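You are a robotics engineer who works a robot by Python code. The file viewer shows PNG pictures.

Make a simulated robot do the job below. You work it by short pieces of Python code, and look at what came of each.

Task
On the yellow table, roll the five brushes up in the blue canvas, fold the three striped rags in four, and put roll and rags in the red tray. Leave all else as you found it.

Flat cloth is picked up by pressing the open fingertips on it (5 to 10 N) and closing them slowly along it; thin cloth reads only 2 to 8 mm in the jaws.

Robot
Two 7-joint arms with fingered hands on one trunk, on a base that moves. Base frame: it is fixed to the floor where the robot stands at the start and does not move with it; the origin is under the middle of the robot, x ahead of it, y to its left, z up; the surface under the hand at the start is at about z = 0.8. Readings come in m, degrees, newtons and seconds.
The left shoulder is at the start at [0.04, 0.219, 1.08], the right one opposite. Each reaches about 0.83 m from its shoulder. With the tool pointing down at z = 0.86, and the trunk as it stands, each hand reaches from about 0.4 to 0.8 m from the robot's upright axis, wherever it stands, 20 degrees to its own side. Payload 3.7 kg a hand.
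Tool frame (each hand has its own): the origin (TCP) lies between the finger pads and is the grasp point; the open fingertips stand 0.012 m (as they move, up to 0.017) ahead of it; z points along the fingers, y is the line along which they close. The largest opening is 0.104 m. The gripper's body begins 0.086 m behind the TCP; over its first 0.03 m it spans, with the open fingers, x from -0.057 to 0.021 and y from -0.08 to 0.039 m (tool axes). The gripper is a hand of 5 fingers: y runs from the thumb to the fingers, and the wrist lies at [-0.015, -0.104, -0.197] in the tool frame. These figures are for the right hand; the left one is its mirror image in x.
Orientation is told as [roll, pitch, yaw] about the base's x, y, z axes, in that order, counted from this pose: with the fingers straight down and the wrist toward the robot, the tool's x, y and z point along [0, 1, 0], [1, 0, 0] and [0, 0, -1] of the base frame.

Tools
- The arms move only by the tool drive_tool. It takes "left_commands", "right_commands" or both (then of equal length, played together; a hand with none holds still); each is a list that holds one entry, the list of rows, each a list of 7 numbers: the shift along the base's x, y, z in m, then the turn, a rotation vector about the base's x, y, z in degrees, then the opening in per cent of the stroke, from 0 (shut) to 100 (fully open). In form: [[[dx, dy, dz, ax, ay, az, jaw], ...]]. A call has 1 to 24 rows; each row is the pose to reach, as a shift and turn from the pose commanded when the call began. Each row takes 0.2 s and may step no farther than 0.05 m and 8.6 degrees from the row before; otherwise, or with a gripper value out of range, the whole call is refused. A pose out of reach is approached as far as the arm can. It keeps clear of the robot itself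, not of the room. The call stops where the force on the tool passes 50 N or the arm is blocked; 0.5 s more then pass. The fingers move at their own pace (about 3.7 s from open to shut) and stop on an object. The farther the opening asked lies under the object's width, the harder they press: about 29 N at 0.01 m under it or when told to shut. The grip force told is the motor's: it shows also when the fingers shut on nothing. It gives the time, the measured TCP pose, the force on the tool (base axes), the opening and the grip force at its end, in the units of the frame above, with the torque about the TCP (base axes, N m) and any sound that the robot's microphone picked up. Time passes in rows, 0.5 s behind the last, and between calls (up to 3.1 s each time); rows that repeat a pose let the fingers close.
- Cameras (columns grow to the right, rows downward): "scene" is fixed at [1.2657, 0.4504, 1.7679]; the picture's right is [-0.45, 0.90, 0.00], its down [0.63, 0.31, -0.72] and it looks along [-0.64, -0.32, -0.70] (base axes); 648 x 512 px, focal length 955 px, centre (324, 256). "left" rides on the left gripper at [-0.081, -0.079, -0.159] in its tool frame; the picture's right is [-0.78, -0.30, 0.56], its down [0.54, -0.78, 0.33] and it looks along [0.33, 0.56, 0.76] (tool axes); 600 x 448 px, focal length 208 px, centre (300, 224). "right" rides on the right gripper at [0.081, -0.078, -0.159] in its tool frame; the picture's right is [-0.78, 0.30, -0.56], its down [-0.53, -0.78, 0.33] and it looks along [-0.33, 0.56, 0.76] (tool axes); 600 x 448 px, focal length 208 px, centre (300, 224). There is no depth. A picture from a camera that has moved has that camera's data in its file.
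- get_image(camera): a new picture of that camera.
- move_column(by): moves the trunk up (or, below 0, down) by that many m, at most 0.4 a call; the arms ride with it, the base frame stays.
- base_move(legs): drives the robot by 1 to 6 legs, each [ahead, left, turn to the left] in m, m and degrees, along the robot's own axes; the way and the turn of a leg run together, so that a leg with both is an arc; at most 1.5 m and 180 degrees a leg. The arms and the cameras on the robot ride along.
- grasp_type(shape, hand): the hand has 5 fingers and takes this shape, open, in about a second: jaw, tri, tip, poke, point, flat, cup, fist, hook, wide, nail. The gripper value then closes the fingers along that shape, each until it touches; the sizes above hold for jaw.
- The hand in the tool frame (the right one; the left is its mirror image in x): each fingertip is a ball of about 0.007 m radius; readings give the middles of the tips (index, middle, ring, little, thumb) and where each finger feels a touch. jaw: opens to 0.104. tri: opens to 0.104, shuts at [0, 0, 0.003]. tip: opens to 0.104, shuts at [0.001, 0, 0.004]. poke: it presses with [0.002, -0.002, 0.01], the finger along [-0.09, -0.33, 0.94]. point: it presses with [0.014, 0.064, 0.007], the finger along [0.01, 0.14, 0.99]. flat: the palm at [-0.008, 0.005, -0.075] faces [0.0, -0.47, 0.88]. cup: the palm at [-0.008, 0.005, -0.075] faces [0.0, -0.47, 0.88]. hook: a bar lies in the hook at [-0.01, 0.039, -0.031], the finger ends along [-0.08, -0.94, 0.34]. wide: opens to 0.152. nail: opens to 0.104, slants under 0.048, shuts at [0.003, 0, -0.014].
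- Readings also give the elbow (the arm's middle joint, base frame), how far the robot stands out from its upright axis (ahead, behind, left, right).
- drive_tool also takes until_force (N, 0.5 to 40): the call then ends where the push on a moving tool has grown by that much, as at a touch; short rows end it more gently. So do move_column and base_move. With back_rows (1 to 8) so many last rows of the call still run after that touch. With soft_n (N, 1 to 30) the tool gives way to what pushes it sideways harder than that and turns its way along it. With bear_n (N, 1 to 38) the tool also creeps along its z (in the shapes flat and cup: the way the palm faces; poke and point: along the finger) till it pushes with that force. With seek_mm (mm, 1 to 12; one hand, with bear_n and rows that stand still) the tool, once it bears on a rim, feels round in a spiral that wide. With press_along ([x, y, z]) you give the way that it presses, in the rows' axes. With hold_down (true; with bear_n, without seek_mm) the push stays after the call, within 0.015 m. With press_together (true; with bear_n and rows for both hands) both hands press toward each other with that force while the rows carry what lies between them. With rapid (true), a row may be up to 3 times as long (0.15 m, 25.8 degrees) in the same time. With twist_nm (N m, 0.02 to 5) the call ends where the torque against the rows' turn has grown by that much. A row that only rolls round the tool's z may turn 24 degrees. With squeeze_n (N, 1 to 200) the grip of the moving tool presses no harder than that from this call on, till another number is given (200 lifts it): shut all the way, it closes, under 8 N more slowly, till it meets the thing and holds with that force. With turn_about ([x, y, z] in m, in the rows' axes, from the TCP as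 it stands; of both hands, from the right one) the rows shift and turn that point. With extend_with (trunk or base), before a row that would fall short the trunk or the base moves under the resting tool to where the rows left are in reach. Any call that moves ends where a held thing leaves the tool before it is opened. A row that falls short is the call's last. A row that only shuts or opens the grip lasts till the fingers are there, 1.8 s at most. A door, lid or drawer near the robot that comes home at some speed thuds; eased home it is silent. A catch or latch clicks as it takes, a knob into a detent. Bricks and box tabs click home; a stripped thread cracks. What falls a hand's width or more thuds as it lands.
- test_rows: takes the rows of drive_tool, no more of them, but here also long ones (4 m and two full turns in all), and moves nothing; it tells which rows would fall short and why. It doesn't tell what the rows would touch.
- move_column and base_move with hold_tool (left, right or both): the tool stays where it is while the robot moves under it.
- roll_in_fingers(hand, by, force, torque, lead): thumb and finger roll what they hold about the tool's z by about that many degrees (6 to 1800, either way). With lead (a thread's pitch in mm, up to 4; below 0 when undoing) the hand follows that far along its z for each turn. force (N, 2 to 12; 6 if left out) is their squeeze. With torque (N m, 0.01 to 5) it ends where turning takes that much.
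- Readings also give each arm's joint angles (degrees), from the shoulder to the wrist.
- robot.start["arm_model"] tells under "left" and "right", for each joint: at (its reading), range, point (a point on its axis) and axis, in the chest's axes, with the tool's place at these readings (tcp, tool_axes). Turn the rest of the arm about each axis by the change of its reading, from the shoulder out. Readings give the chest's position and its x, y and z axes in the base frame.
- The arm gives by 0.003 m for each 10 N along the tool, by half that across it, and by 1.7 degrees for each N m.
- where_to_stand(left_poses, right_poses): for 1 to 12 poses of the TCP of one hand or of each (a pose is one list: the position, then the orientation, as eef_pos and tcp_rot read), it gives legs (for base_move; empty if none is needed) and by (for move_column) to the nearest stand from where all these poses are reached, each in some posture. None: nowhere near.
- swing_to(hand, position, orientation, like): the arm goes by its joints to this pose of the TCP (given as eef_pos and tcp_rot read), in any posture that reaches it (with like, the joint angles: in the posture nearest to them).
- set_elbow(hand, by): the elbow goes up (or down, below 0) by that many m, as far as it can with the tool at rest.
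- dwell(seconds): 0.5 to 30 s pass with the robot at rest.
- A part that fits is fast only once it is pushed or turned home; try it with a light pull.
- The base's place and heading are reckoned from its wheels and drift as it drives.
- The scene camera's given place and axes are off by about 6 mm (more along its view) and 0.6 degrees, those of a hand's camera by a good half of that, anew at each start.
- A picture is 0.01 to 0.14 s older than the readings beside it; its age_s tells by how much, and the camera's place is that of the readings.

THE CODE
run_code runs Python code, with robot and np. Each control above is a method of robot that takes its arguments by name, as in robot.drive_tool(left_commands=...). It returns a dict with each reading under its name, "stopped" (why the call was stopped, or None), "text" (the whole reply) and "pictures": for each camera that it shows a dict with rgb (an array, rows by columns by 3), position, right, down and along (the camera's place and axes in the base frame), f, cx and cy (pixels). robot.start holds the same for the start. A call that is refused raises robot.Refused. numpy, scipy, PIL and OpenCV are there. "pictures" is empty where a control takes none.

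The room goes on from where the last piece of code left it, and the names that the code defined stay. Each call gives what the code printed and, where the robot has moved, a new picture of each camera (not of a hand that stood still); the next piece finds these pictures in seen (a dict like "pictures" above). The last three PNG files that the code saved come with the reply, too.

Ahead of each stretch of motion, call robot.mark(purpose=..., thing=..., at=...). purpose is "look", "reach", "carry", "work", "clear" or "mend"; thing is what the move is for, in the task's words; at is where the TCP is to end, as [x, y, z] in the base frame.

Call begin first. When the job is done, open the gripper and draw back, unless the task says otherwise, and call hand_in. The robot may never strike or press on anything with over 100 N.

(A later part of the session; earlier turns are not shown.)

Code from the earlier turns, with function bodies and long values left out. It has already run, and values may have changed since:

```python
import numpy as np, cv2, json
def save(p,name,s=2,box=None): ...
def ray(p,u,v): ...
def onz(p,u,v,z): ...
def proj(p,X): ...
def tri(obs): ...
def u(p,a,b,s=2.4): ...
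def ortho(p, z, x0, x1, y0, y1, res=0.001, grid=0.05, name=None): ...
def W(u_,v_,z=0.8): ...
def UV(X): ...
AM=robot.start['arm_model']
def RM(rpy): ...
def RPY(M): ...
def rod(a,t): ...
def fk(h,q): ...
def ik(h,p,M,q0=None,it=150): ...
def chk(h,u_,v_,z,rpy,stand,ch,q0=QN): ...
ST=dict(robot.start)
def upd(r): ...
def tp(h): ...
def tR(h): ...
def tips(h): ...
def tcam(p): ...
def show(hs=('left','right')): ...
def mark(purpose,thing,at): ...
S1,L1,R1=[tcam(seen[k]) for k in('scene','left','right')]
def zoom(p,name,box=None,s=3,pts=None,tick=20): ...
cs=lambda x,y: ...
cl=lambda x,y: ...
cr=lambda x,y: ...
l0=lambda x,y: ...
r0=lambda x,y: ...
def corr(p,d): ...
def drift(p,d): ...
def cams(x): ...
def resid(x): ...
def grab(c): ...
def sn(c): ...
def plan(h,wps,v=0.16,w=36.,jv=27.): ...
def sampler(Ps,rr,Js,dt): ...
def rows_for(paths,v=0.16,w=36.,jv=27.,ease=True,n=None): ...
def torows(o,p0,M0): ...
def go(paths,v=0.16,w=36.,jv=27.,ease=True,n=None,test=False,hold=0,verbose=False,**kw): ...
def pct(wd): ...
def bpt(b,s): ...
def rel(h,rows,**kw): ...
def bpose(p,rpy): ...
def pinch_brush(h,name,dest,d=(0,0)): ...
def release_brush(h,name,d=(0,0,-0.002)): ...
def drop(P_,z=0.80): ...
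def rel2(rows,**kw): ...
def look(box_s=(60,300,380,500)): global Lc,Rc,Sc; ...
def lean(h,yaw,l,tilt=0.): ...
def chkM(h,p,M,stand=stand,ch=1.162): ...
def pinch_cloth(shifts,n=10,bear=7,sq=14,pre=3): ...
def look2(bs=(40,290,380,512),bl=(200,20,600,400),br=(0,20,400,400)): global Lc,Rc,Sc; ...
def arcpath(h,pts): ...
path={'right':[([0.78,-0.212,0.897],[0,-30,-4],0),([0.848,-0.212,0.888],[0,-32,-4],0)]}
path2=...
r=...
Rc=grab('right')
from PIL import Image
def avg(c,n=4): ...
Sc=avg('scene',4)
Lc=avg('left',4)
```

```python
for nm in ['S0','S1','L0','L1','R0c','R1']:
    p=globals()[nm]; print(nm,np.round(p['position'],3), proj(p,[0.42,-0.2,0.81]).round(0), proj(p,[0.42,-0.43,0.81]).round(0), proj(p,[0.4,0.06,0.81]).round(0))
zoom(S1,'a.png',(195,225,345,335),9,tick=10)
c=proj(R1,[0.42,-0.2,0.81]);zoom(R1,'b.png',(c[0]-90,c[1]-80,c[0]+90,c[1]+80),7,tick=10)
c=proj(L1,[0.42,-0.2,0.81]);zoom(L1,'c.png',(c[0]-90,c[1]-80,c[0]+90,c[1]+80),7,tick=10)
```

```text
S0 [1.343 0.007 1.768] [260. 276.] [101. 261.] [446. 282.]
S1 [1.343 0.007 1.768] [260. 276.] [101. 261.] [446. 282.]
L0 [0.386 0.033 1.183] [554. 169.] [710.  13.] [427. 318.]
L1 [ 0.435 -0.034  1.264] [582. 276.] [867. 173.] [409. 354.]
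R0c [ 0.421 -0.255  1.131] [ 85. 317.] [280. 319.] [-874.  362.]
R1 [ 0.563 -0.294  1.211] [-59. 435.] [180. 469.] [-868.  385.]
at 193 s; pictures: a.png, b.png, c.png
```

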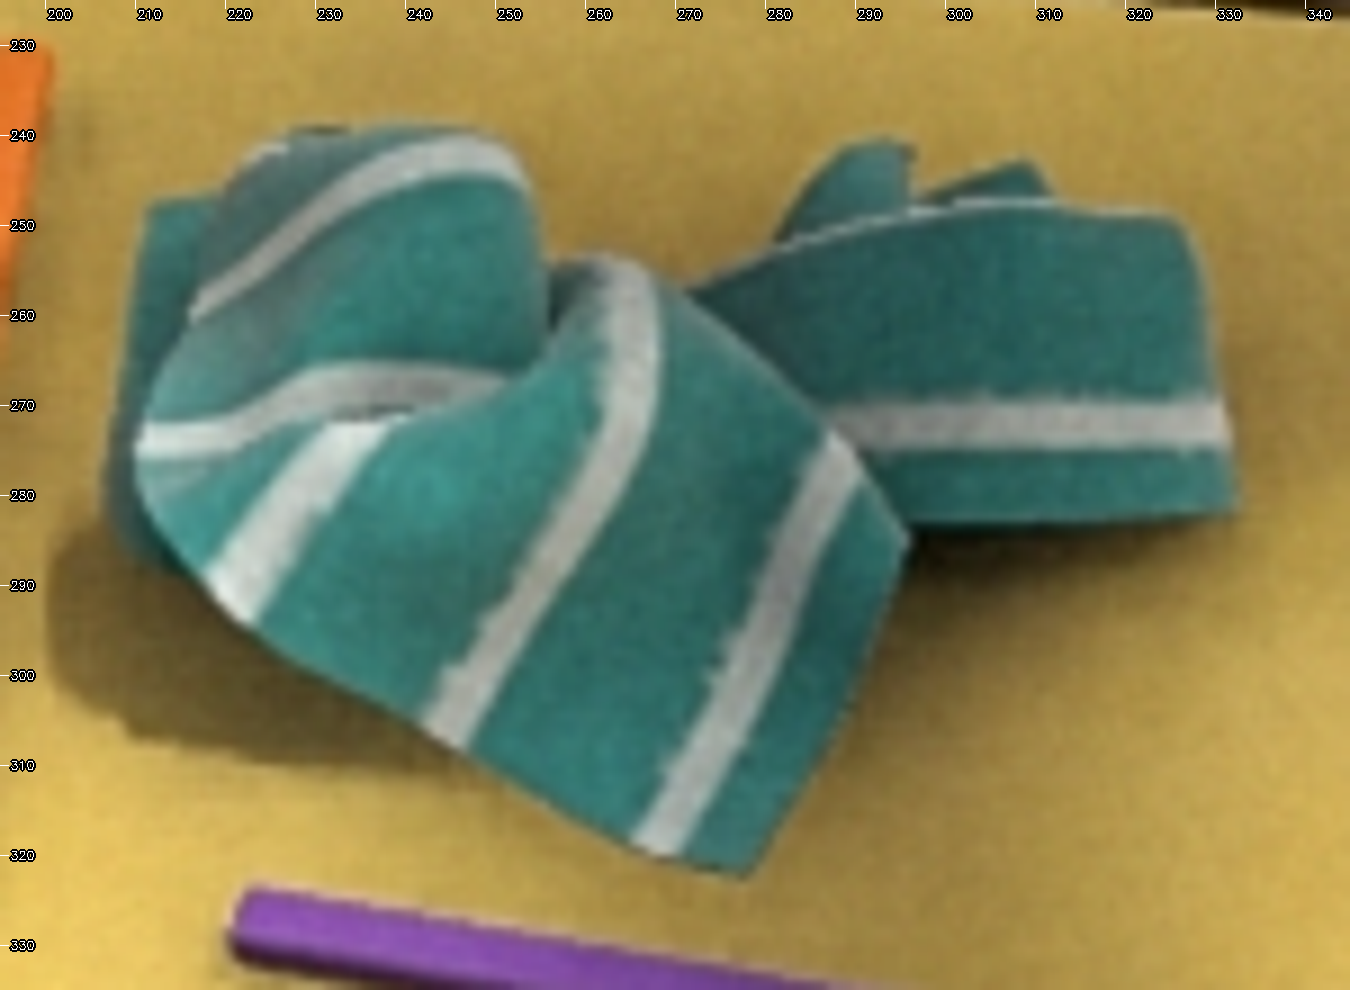

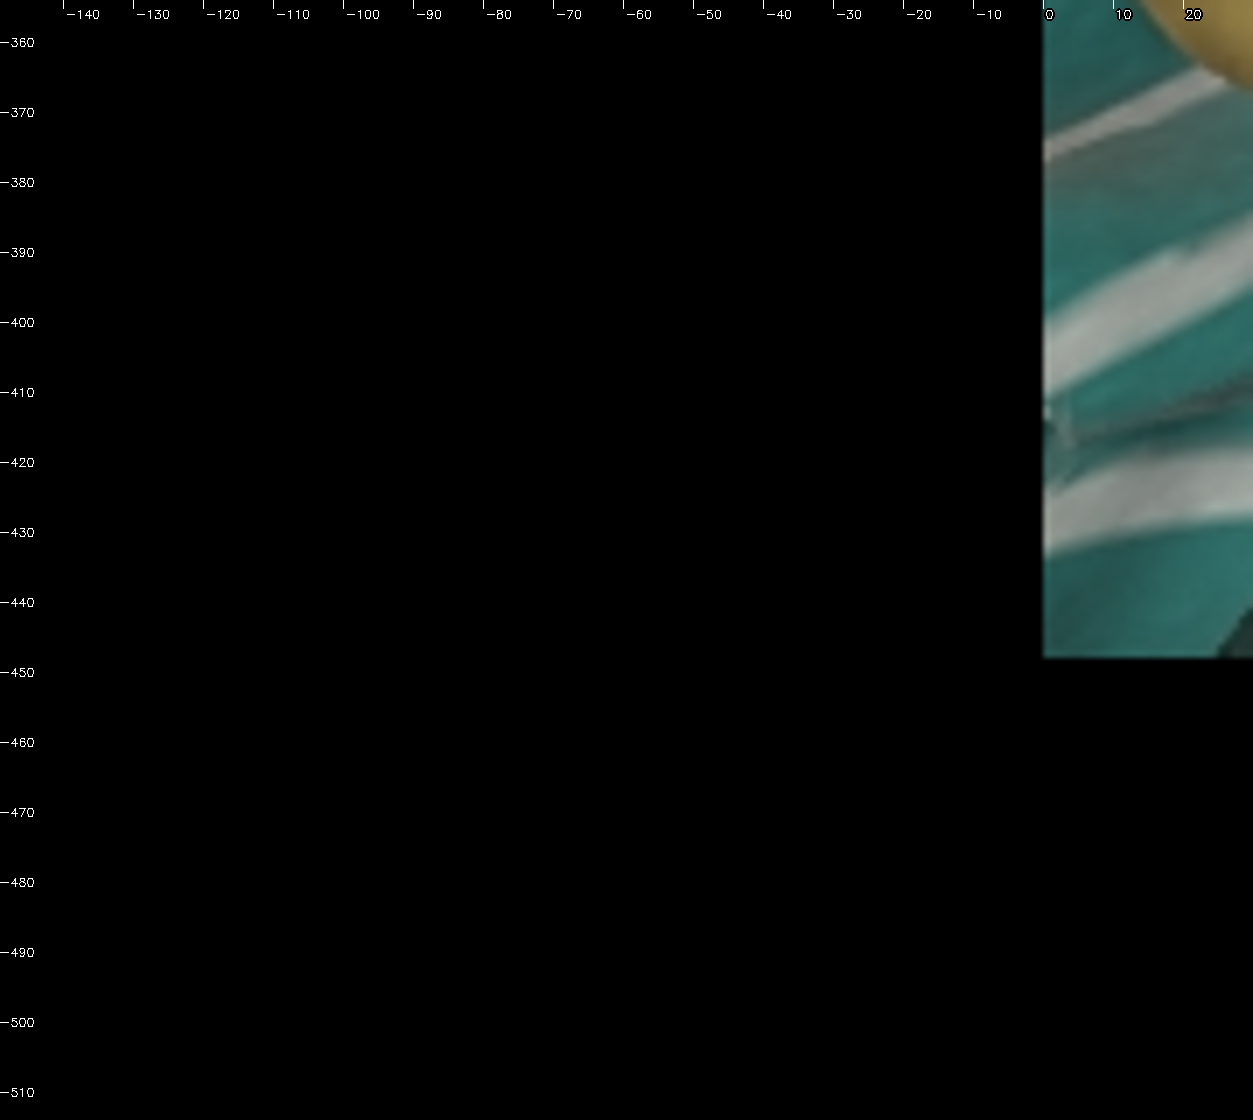

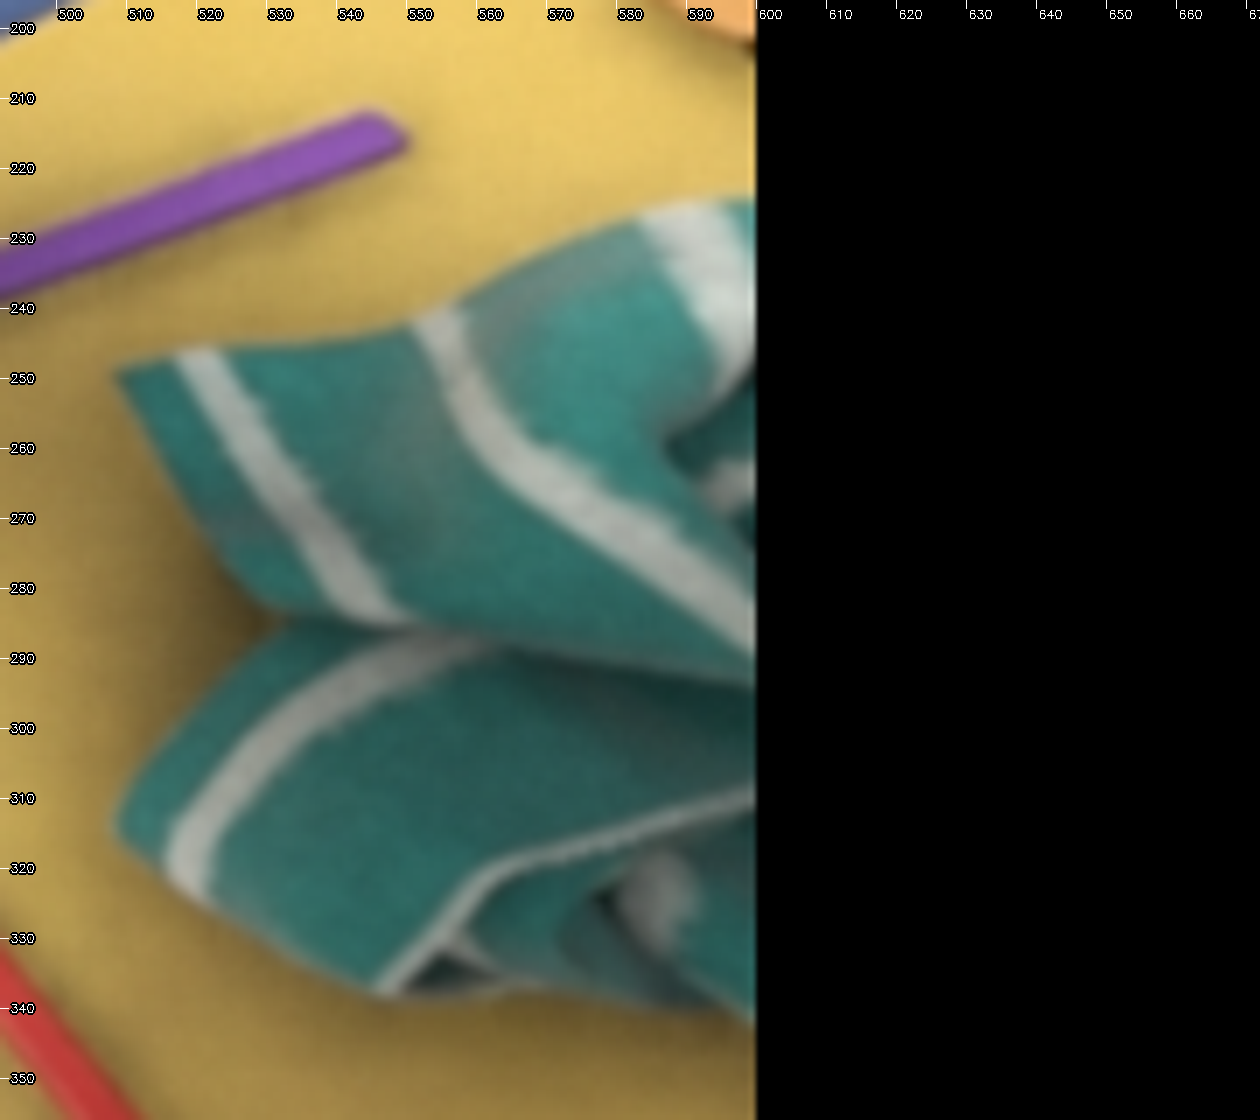

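```python
Pts={'A':((279.5,322),(403,151.5)),'s1':((269,320.3),(405,143)),'s2':((244,311),(415,120)),'crease':((294,285),(449,140)),'B':((332.5,282),(481,180)),'Bs1':((331,272.5),(495,174)),'Bs2':((326,249),(528,145)),'top':((259,254),(497,79)),'C':((296.5,241),(573,99.5))}
for k_,(s,l_) in Pts.items():
    print(k_,tri([(Sc,*s),(Lc,*l_)]))
st=(0.14,-0.193)
print(chkM('right',(0.472,-0.19,0.812),lean('right',69,0),st))
print(chkM('left',(0.40,-0.125,0.812),lean('left',0,0),st))
print(chkM('left',(0.41,-0.125,0.812),lean('left',-90,0),st))
for l in (0,20,40):
  for y in (0,30,60,90):
    print(l,y,chkM('right',(0.68,-0.28,1.03),lean('right',y,l),st),'|',chkM('left',(0.68,-0.11,1.03),lean('left',-y,l),st))
print([ (j['range']) for j in AM['right']['joints']] if isinstance(AM['right'],dict) and 'joints' in AM['right'] else AM['right'])
```

```text
A (array([ 0.488 , -0.164 ,  0.7995]), array([0.001, 0.001]))
s1 (array([ 0.4863, -0.1787,  0.799 ]), array([0.0011, 0.0011]))
s2 (array([ 0.4744, -0.2153,  0.7998]), array([0.001, 0.001]))
crease (array([ 0.4311, -0.1525,  0.8151]), array([0.0013, 0.0013]))
B (array([ 0.4027, -0.1017,  0.798 ]), array([0.0006, 0.0006]))
Bs1 (array([ 0.3908, -0.1046,  0.804 ]), array([0.0004, 0.0004]))
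Bs2 (array([ 0.3689, -0.1153,  0.8292]), array([0.0007, 0.0007]))
top (array([ 0.3869, -0.2092,  0.8267]), array([0.0021, 0.0021]))
C (array([ 0.3368, -0.1643,  0.8124]), array([0.0037, 0.0037]))
ok 0.000 [ 50  35 -79 122  48 -59  15] el [ 0.39 -0.58  0.99]
NO 0.006 [  37   30  -90  141    1 -112   90] el [0.35 0.17 0.94]
ok 0.000 [ 47  51 -77 130  66 -54 -17] el [0.34 0.26 1.02]
0 0 ok 0.000 [ 90  31 -78 101  58 -88  67] el [ 0.46 -0.56  1.17] | ok 0.000 [ 90  30 -78 101  58 -88  68] el [0.46 0.17 1.17]
0 30 ok 0.000 [ 82  35 -67  98  67 -77  30] el [ 0.45 -0.58  1.13] | ok 0.000 [ 82  35 -67  98  67 -77  31] el [0.45 0.19 1.13]
0 60 ok 0.000 [ 80  34 -63  88  87 -75 -10] el [ 0.45 -0.57  1.12] | ok 0.000 [ 80  33 -63  87  86 -75 -10] el [0.45 0.19 1.12]
0 90 ok 0.000 [ 82  27 -63  70 103 -85 -48] el [ 0.47 -0.54  1.13] | ok 0.000 [ 82  27 -63  70 103 -85 -47] el [0.47 0.15 1.13]
20 0 ok 0.000 [ 79  34 -74 116  30 -89  74] el [ 0.45 -0.57  1.12] | ok 0.000 [ 79  33 -75 116  30 -89  75] el [0.45 0.18 1.12]
20 30 ok 0.000 [ 74  40 -66 115  43 -70  39] el [ 0.42 -0.6   1.1 ] | ok 0.000 [ 75  40 -66 114  43 -70  39] el [0.43 0.21 1.1 ]
20 60 ok 0.000 [ 75  41 -63 106  68 -62  -4] el [ 0.42 -0.61  1.11] | ok 0.000 [ 75  41 -63 106  68 -62  -4] el [0.42 0.22 1.11]
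20 90 ok 0.000 [ 78  36 -61  92  90 -71 -45] el [ 0.44 -0.59  1.12] | ok 0.000 [ 78  36 -62  92  90 -71 -45] el [0.44 0.2  1.12]
40 0 ok 0.000 [ 62  34 -69 124  -3 -87  73] el [ 0.42 -0.57  1.04] | ok 0.000 [ 62  33 -69 124  -3 -88  73] el [0.42 0.18 1.04]
40 30 ok 0.000 [ 63  43 -67 124  13 -64  45] el [ 0.4  -0.62  1.06] | ok 0.000 [ 63  43 -67 124  12 -65  46] el [0.4  0.23 1.06]
40 60 ok 0.000 [ 69  47 -66 118  42 -50   5] el [ 0.39 -0.63  1.09] | ok 0.000 [ 69  47 -66 118  42 -50   5] el [0.4  0.24 1.09]
40 90 ok 0.000 [ 75  44 -66 109  73 -55 -41] el [ 0.41 -0.62  1.11] | ok 0.000 [ 75  44 -66 109  73 -55 -40] el [0.41 0.23 1.11]
{'at': [77.05, 38.51, -54.76, 99.94, -126.76, 94.52, -131.9], 'range': [[-66.0, 170.0], [-23.0, 147.0], [-147.0, 147.0], [2.0, 144.0], [-164.0, 164.0], [-115.0, 115.0], [-172.0, 172.0]], 'point': [[0.038, -0.1511, 0.0006], [0.038, -0.2196, 0.0006], [0.1106, -0.2789, -0.016], [0.2925, -0.4043, -0.0457], [0.3549, -0.3453, -0.0033], [0.4511, -0.1986, 0.0909], [0.4846, -0.1985, 0.0473]], 'axis': [[0.0, -1.0, -0.0004], [-0.2224, 0.0004, -0.975], [0.7629, -0.6226, -0.1743], [-0.1687, -0.4518, 0.876], [0.4831, 0.7368, 0.473], [-0.5875, 0.6733, -0.4489], [0.6092, 0.0028, -0.793]], 'slides': [False, False, False, False, False, False, False], 'tcp': [0.5574, -0.1828, -0.1053], 'tool_axes': [[0.0042, 1.0, 0.0067], [0.9999, -0.0043, 0.0092], [0.0093, 0.0067, -0.9999]]}
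at 193 s; pictures: none, as the robot has not moved
```

```python
p0=tp('right')
mark('carry','canvas roll',(p0[0]-0.002,p0[1],0.8115))
go({'right':[((p0[0]-0.002,p0[1],0.8115),(0,-2,-4),None)]},n=2)
show('right')
mark('clear','canvas roll',(p0[0]-0.002,p0[1],0.87))
p0=tp('right')
go({'right':[((p0[0],p0[1],0.8125),None,pct(0.040)),((p0[0],p0[1],0.8135),None,pct(0.062)),((p0[0]-0.005,p0[1],0.87),None,pct(0.062))]},jv=30)
show('right')
Rc=grab('right');zoom(Rc,'a.png',(0,60,450,400),2.8)
gA=np.array([0.4616,-0.189]);MA=lean('right',77,0,2)
mark('reach','teal striped rag',(*gA,0.8115))
pth={'right':[((0.64,-0.21,0.90),lean('right',35,0,1),pct(0.045)),((gA[0]+0.01,gA[1],0.875),MA,pct(0.030)),((*gA,0.85),MA,pct(0.030))]}
r=go(pth,test=True)
if 'every row' in r['text']: go(pth)
show('right')
Rc=avg('right',2);Sc=avg('scene',2)
zoom(Rc,'b.png',(0,120,400,448),3.2,pts=drop(tips('right')))
zoom(Sc,'c.png',(40,200,480,512),3,pts=drop(tips('right')))
```

```text
right uvz [ 0.7871 -0.2112  0.8116] rpy [-0.  -2.1 -4. ] F [ 0.  -0.2  0.3] w 0.0367 g 14.2 q [ 58   3 -59  58  18 -68  53] el [ 0.45 -0.41  1.  ]
  t 193.5 stopped None
right uvz [ 0.7823 -0.2122  0.8697] rpy [ 0.1 -2.1 -4.1] F [ 0.2 -0.1  0. ] w 0.0624 g 0.0 q [ 62   6 -58  65  21 -76  53] el [ 0.46 -0.43  1.02]
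  t 197.6 stopped None
14 rows: every row is in reach
right fingertips at the last pose, as now bent (base frame): [[0.488, 0.012, 0.848], [0.505, 0.013, 0.848], [0.522, 0.015, 0.852], [0.536, 0.018, 0.864], [0.502, -0.064, 0.846]]
right uvz [ 0.4611 -0.1885  0.8501] rpy [-0.1 -1.9 77.1] F [ 0.1 -0.1  0.3] w 0.0313 g 0.0 q [ 45  35 -66 125  56 -67   1] el [ 0.37 -0.58  0.97]
  t 200.9 stopped None
at 201 s; pictures: scene, right, a.png, b.png, c.png
```

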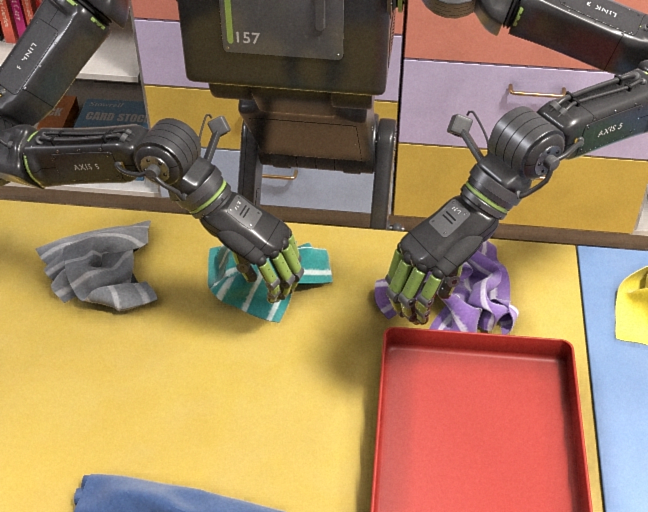

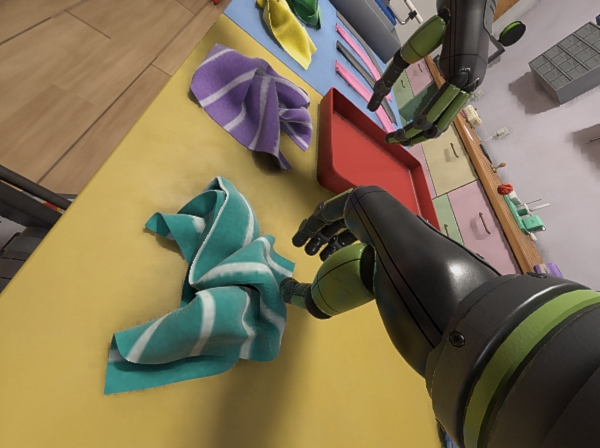

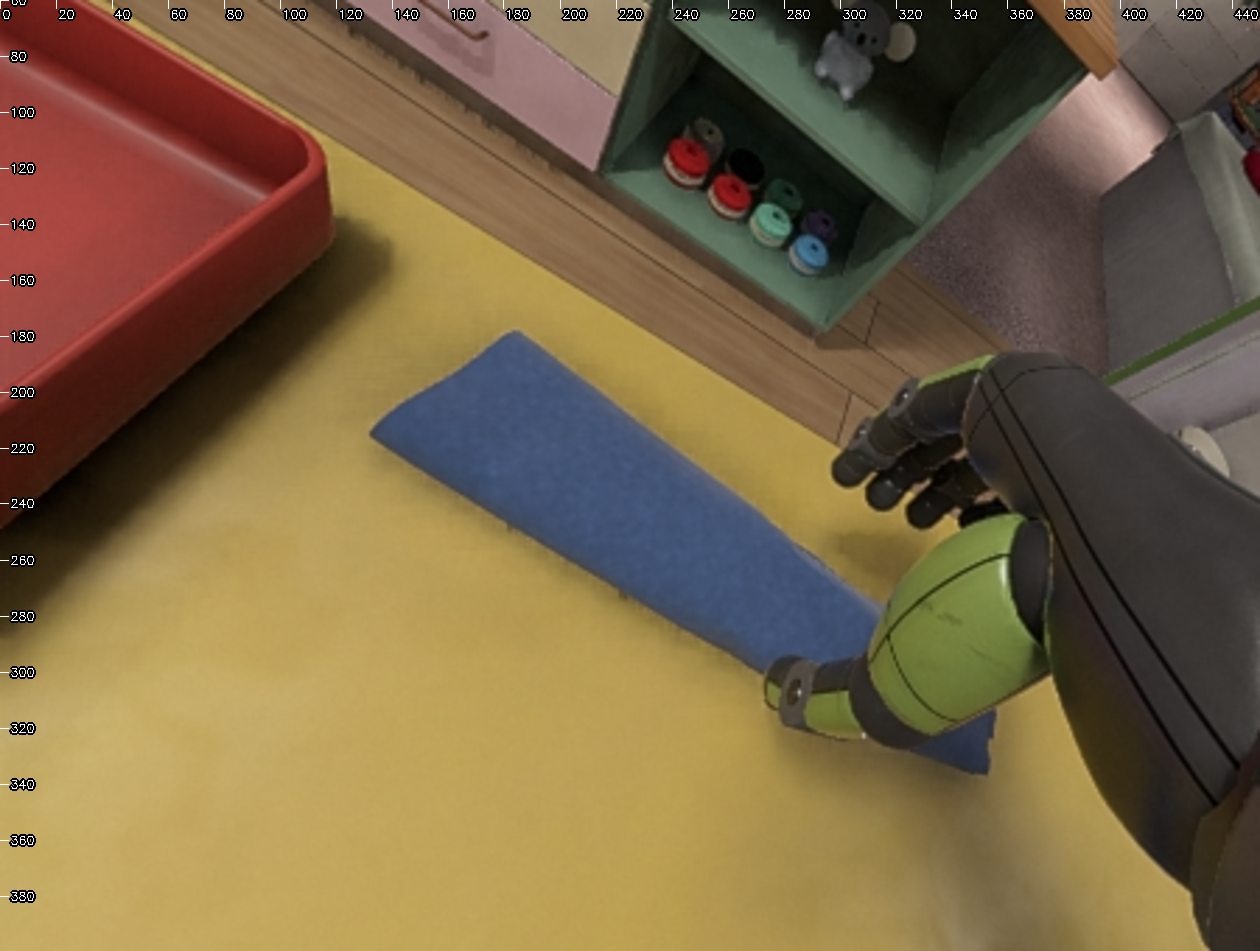

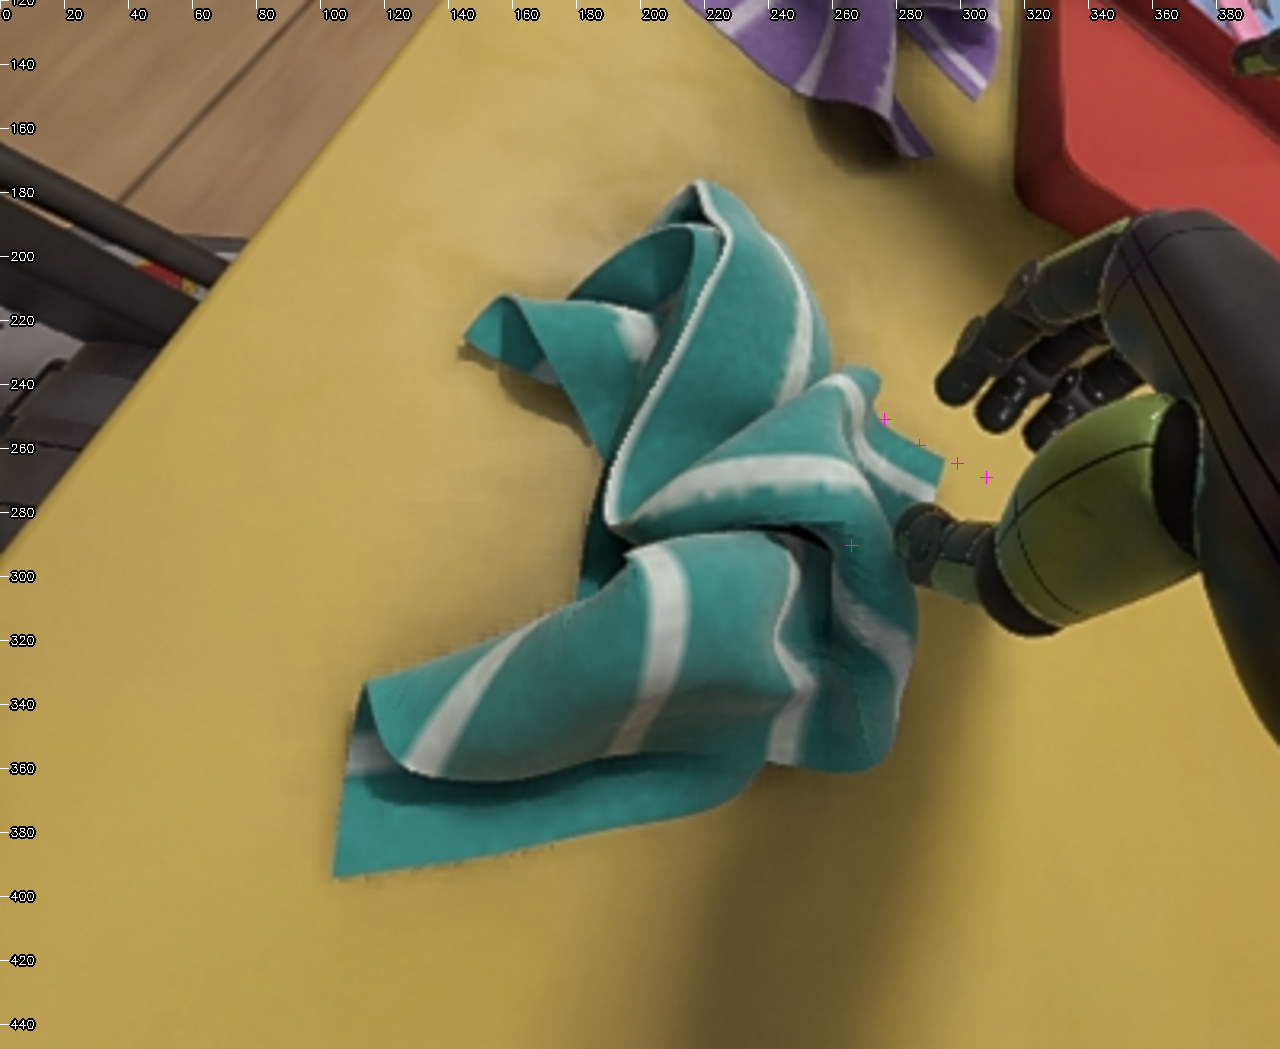

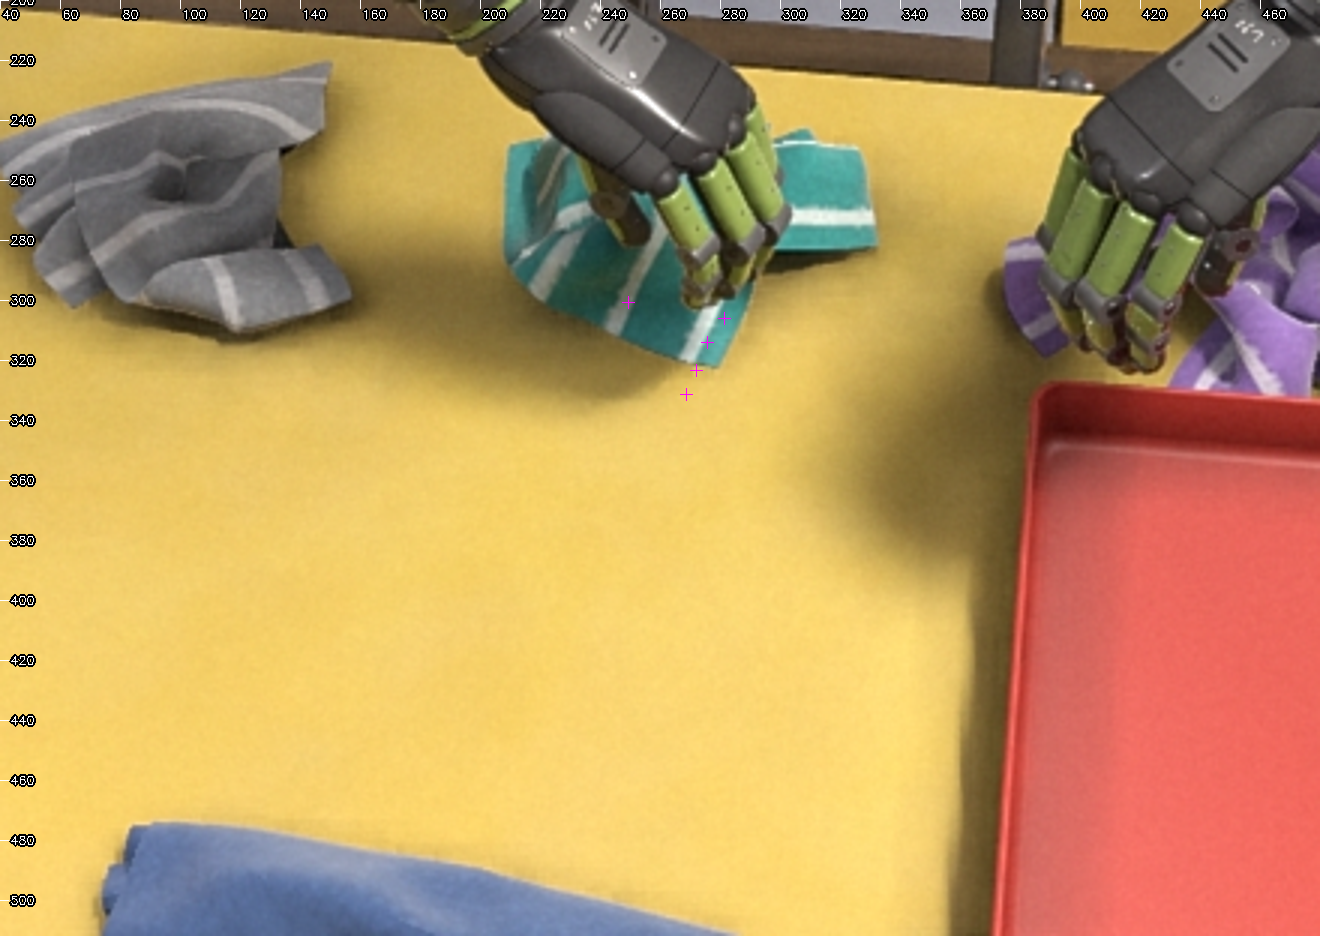

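```python
print('A by right cam',onz(Rc,295,263.5,0.80),'scene',onz(Sc,279.5,322,0.80))
print('B',onz(Rc,219,177,0.82),'D',onz(Rc,104,394,0.80),onz(Sc,209.5,248,0.80))
print(tri([(Rc,295,263.5),(Sc,279.5,322)]))
zoom(Rc,'a.png',(220,200,360,320),9,pts=np.r_[tips('right'),drop(tips('right'))],tick=10)
zoom(Sc,'b.png',(220,240,330,340),11,pts=np.r_[tips('right')],tick=10)
Lc=avg('left',2);zoom(Lc,'c.png',(340,20,520,180),7,pts=np.r_[tips('right'),drop(tips('right'))],tick=10)
print(tips('right').round(4))
```

```text
A by right cam [ 0.48753505 -0.1725102   0.8       ] scene [ 0.48934352 -0.16297244  0.8       ]
B [ 0.37325086 -0.11759677  0.82      ] D [ 0.35794106 -0.29503007  0.8       ] [ 0.35886853 -0.28805216  0.8       ]
(array([ 0.4884, -0.1672,  0.7968]), array([0.0041, 0.0041]))
[[ 0.4601 -0.1652  0.8473]
 [ 0.4761 -0.1702  0.8466]
 [ 0.4936 -0.1726  0.8512]
 [ 0.5079 -0.1743  0.8627]
 [ 0.4561 -0.2107  0.8472]]
at 201 s; pictures: a.png, b.png, c.png
```

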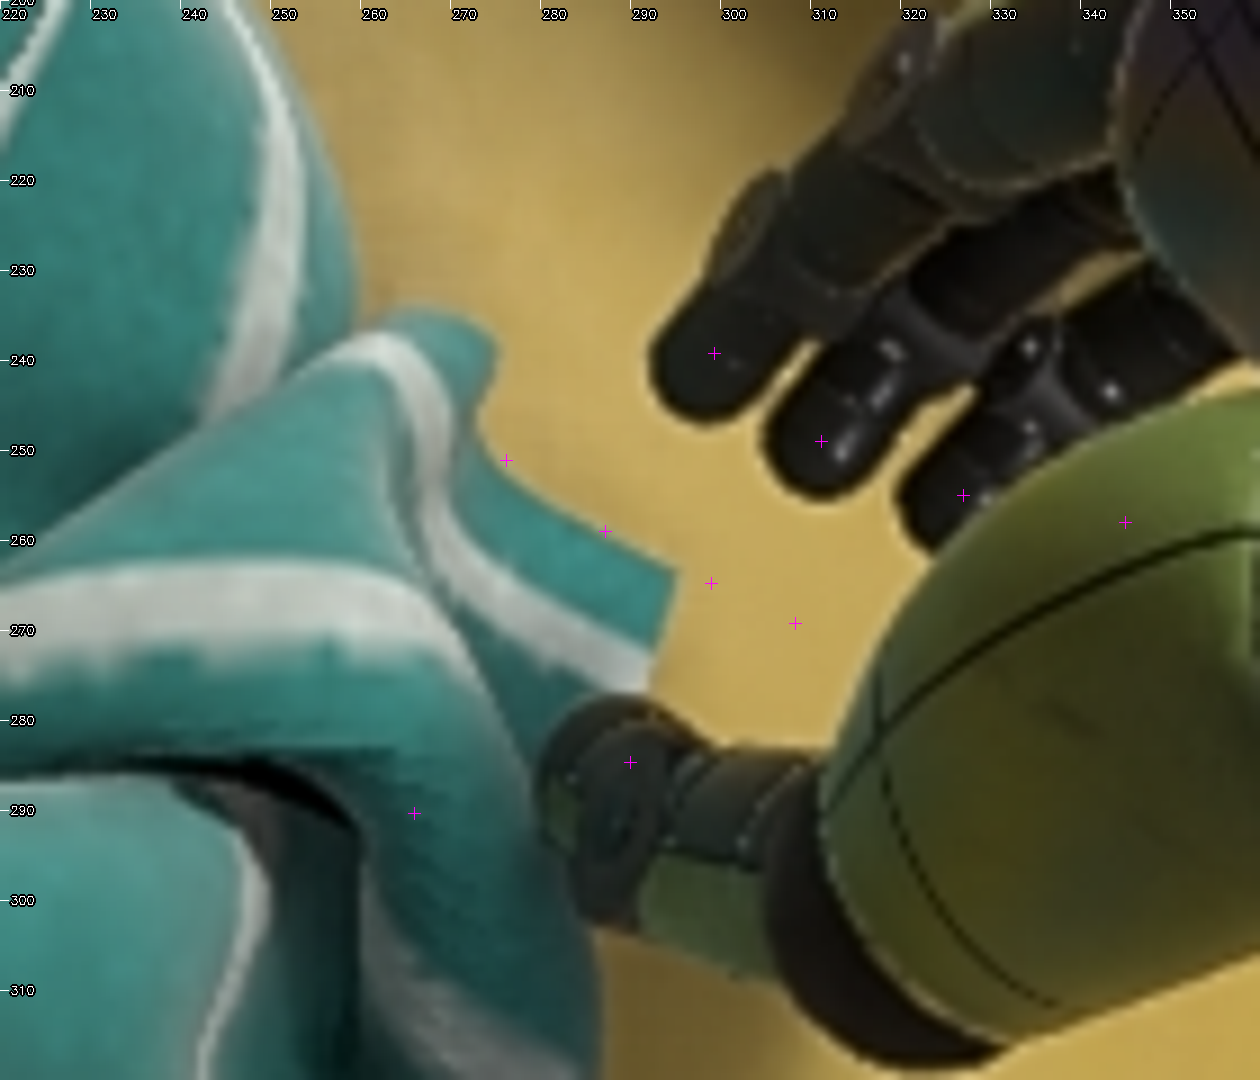

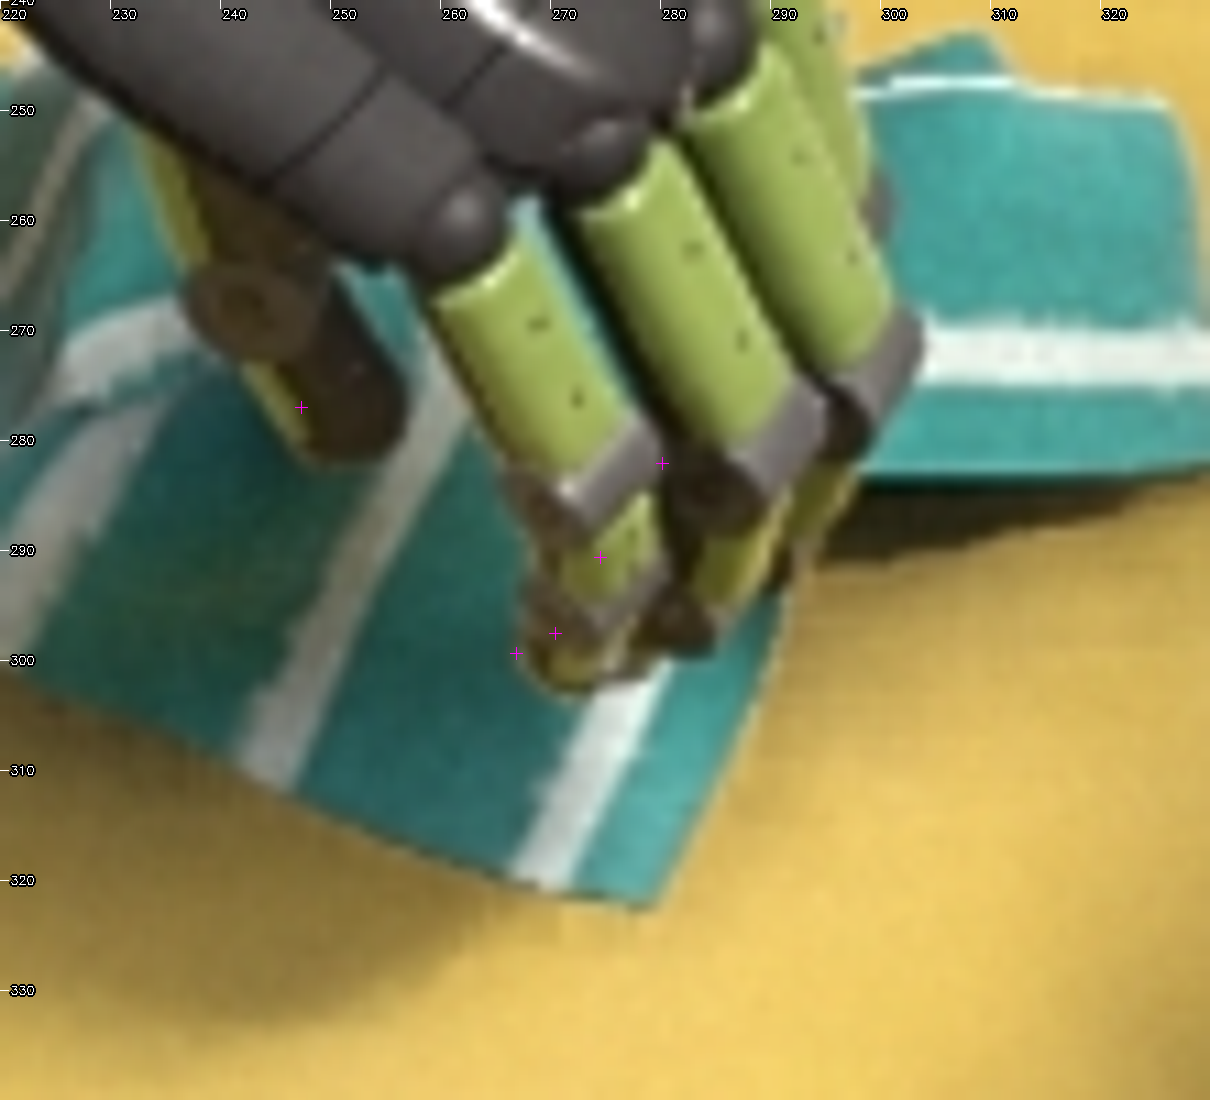

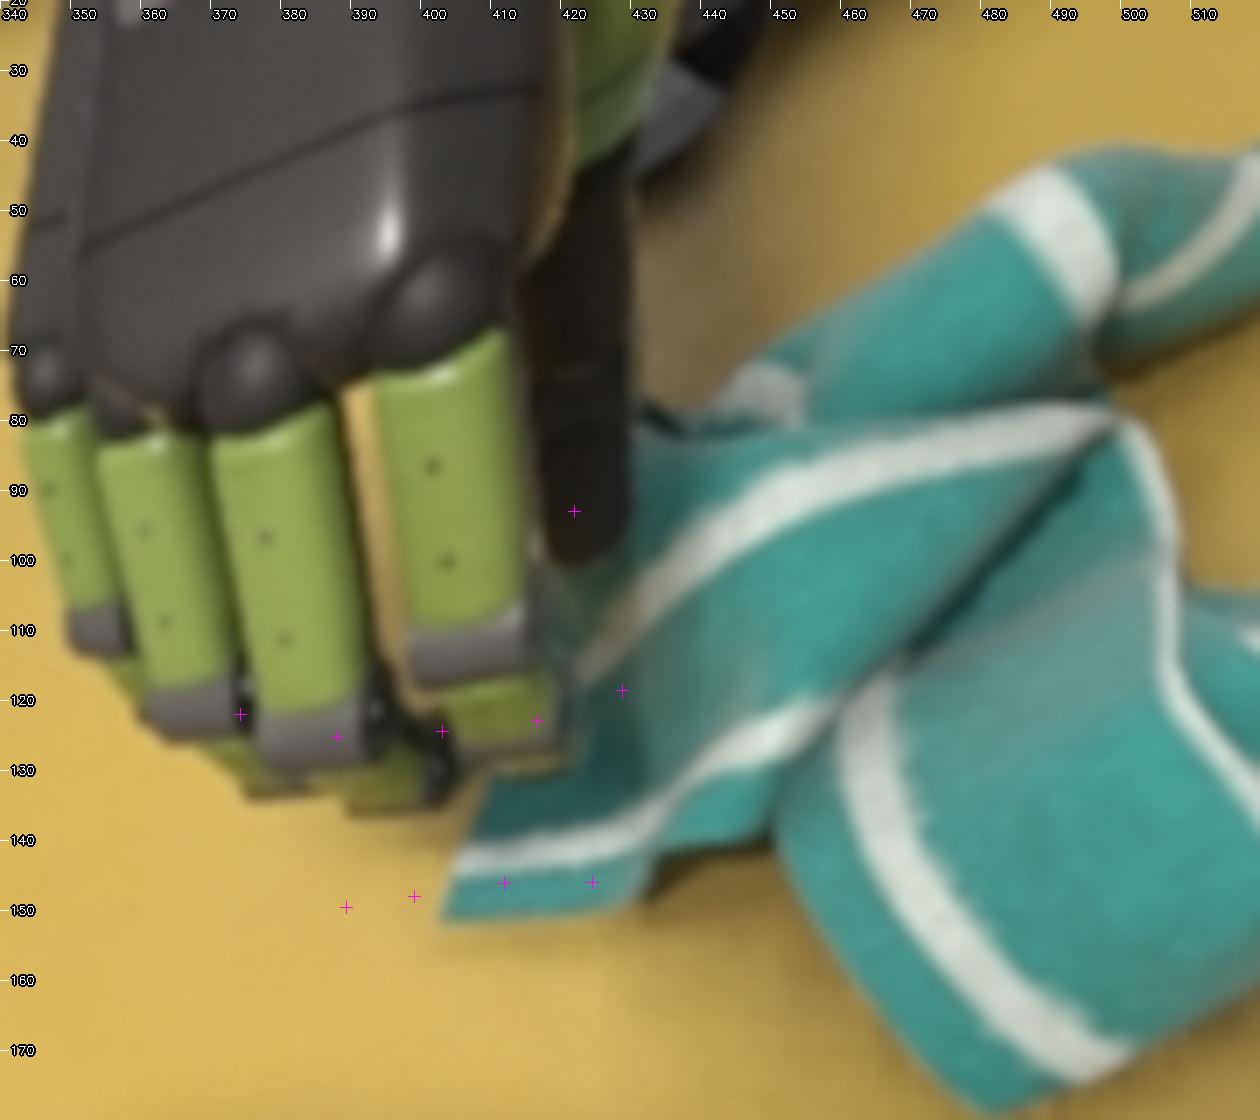

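```python
gA=np.array([0.4635,-0.1970])
mark('reach','teal striped rag',(*gA,0.8115))
go({'right':[((*gA,0.826),MA,None),((*gA,0.8118),MA,None)]},v=0.06)
show('right')
r=pinch_cloth({'right':(0,0)},n=10,bear=7,sq=14)
Rc=grab('right');zoom(Rc,'a.png',(120,140,400,400),4.5)
if ST['right_width']>0.002:
    mark('work','teal striped rag',(0.52,-0.27,0.85))
    p0=tp('right')
    go({'right':[((p0[0],p0[1],0.825),None,None),((p0[0]+0.01,p0[1]-0.008,0.845),lean('right',70,0,2),None)]},v=0.06)
    show('right')
Rc=grab('right');Lc=grab('left');zoom(Rc,'b.png',(40,120,400,448),3.5);zoom(Lc,'c.png',(340,0,600,220),5)
```

```text
right uvz [ 0.4637 -0.1974  0.812 ] rpy [ 0.2 -2.3 77.1] F [ 0.4 -0.1  0.3] w 0.0313 g 0.0 q [ 41  37 -67 122  55 -61  -4] el [ 0.36 -0.58  0.96]
  t 202.5 stopped None
right uvz [ 0.4645 -0.1971  0.8062] rpy [ 0.1 -2.3 77.1] F [0.3 0.4 2. ] w 0.0105 g 13.8 q [ 40  36 -67 121  54 -60  -4] el [ 0.35 -0.58  0.96]
  t 205.6 stopped stopped in row 9 (right hand): the held thing left the tool; the commanded pose is now the measured one
right [[0.0059, 0.0081, 0.0035], [-0.0106, 0.0096, 0.0019], [0.0015, -0.0027, -0.0009]]
right uvz [ 0.4745 -0.2053  0.8442] rpy [ 0.2 -2.2 70.1] F [-0.1  0.   0.1] w 0.0 g 3.3 q [ 42  37 -64 126  53 -66   5] el [ 0.36 -0.59  0.97]
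  t 207.2 stopped None
at 208 s; pictures: scene, right, a.png, b.png, c.png
```

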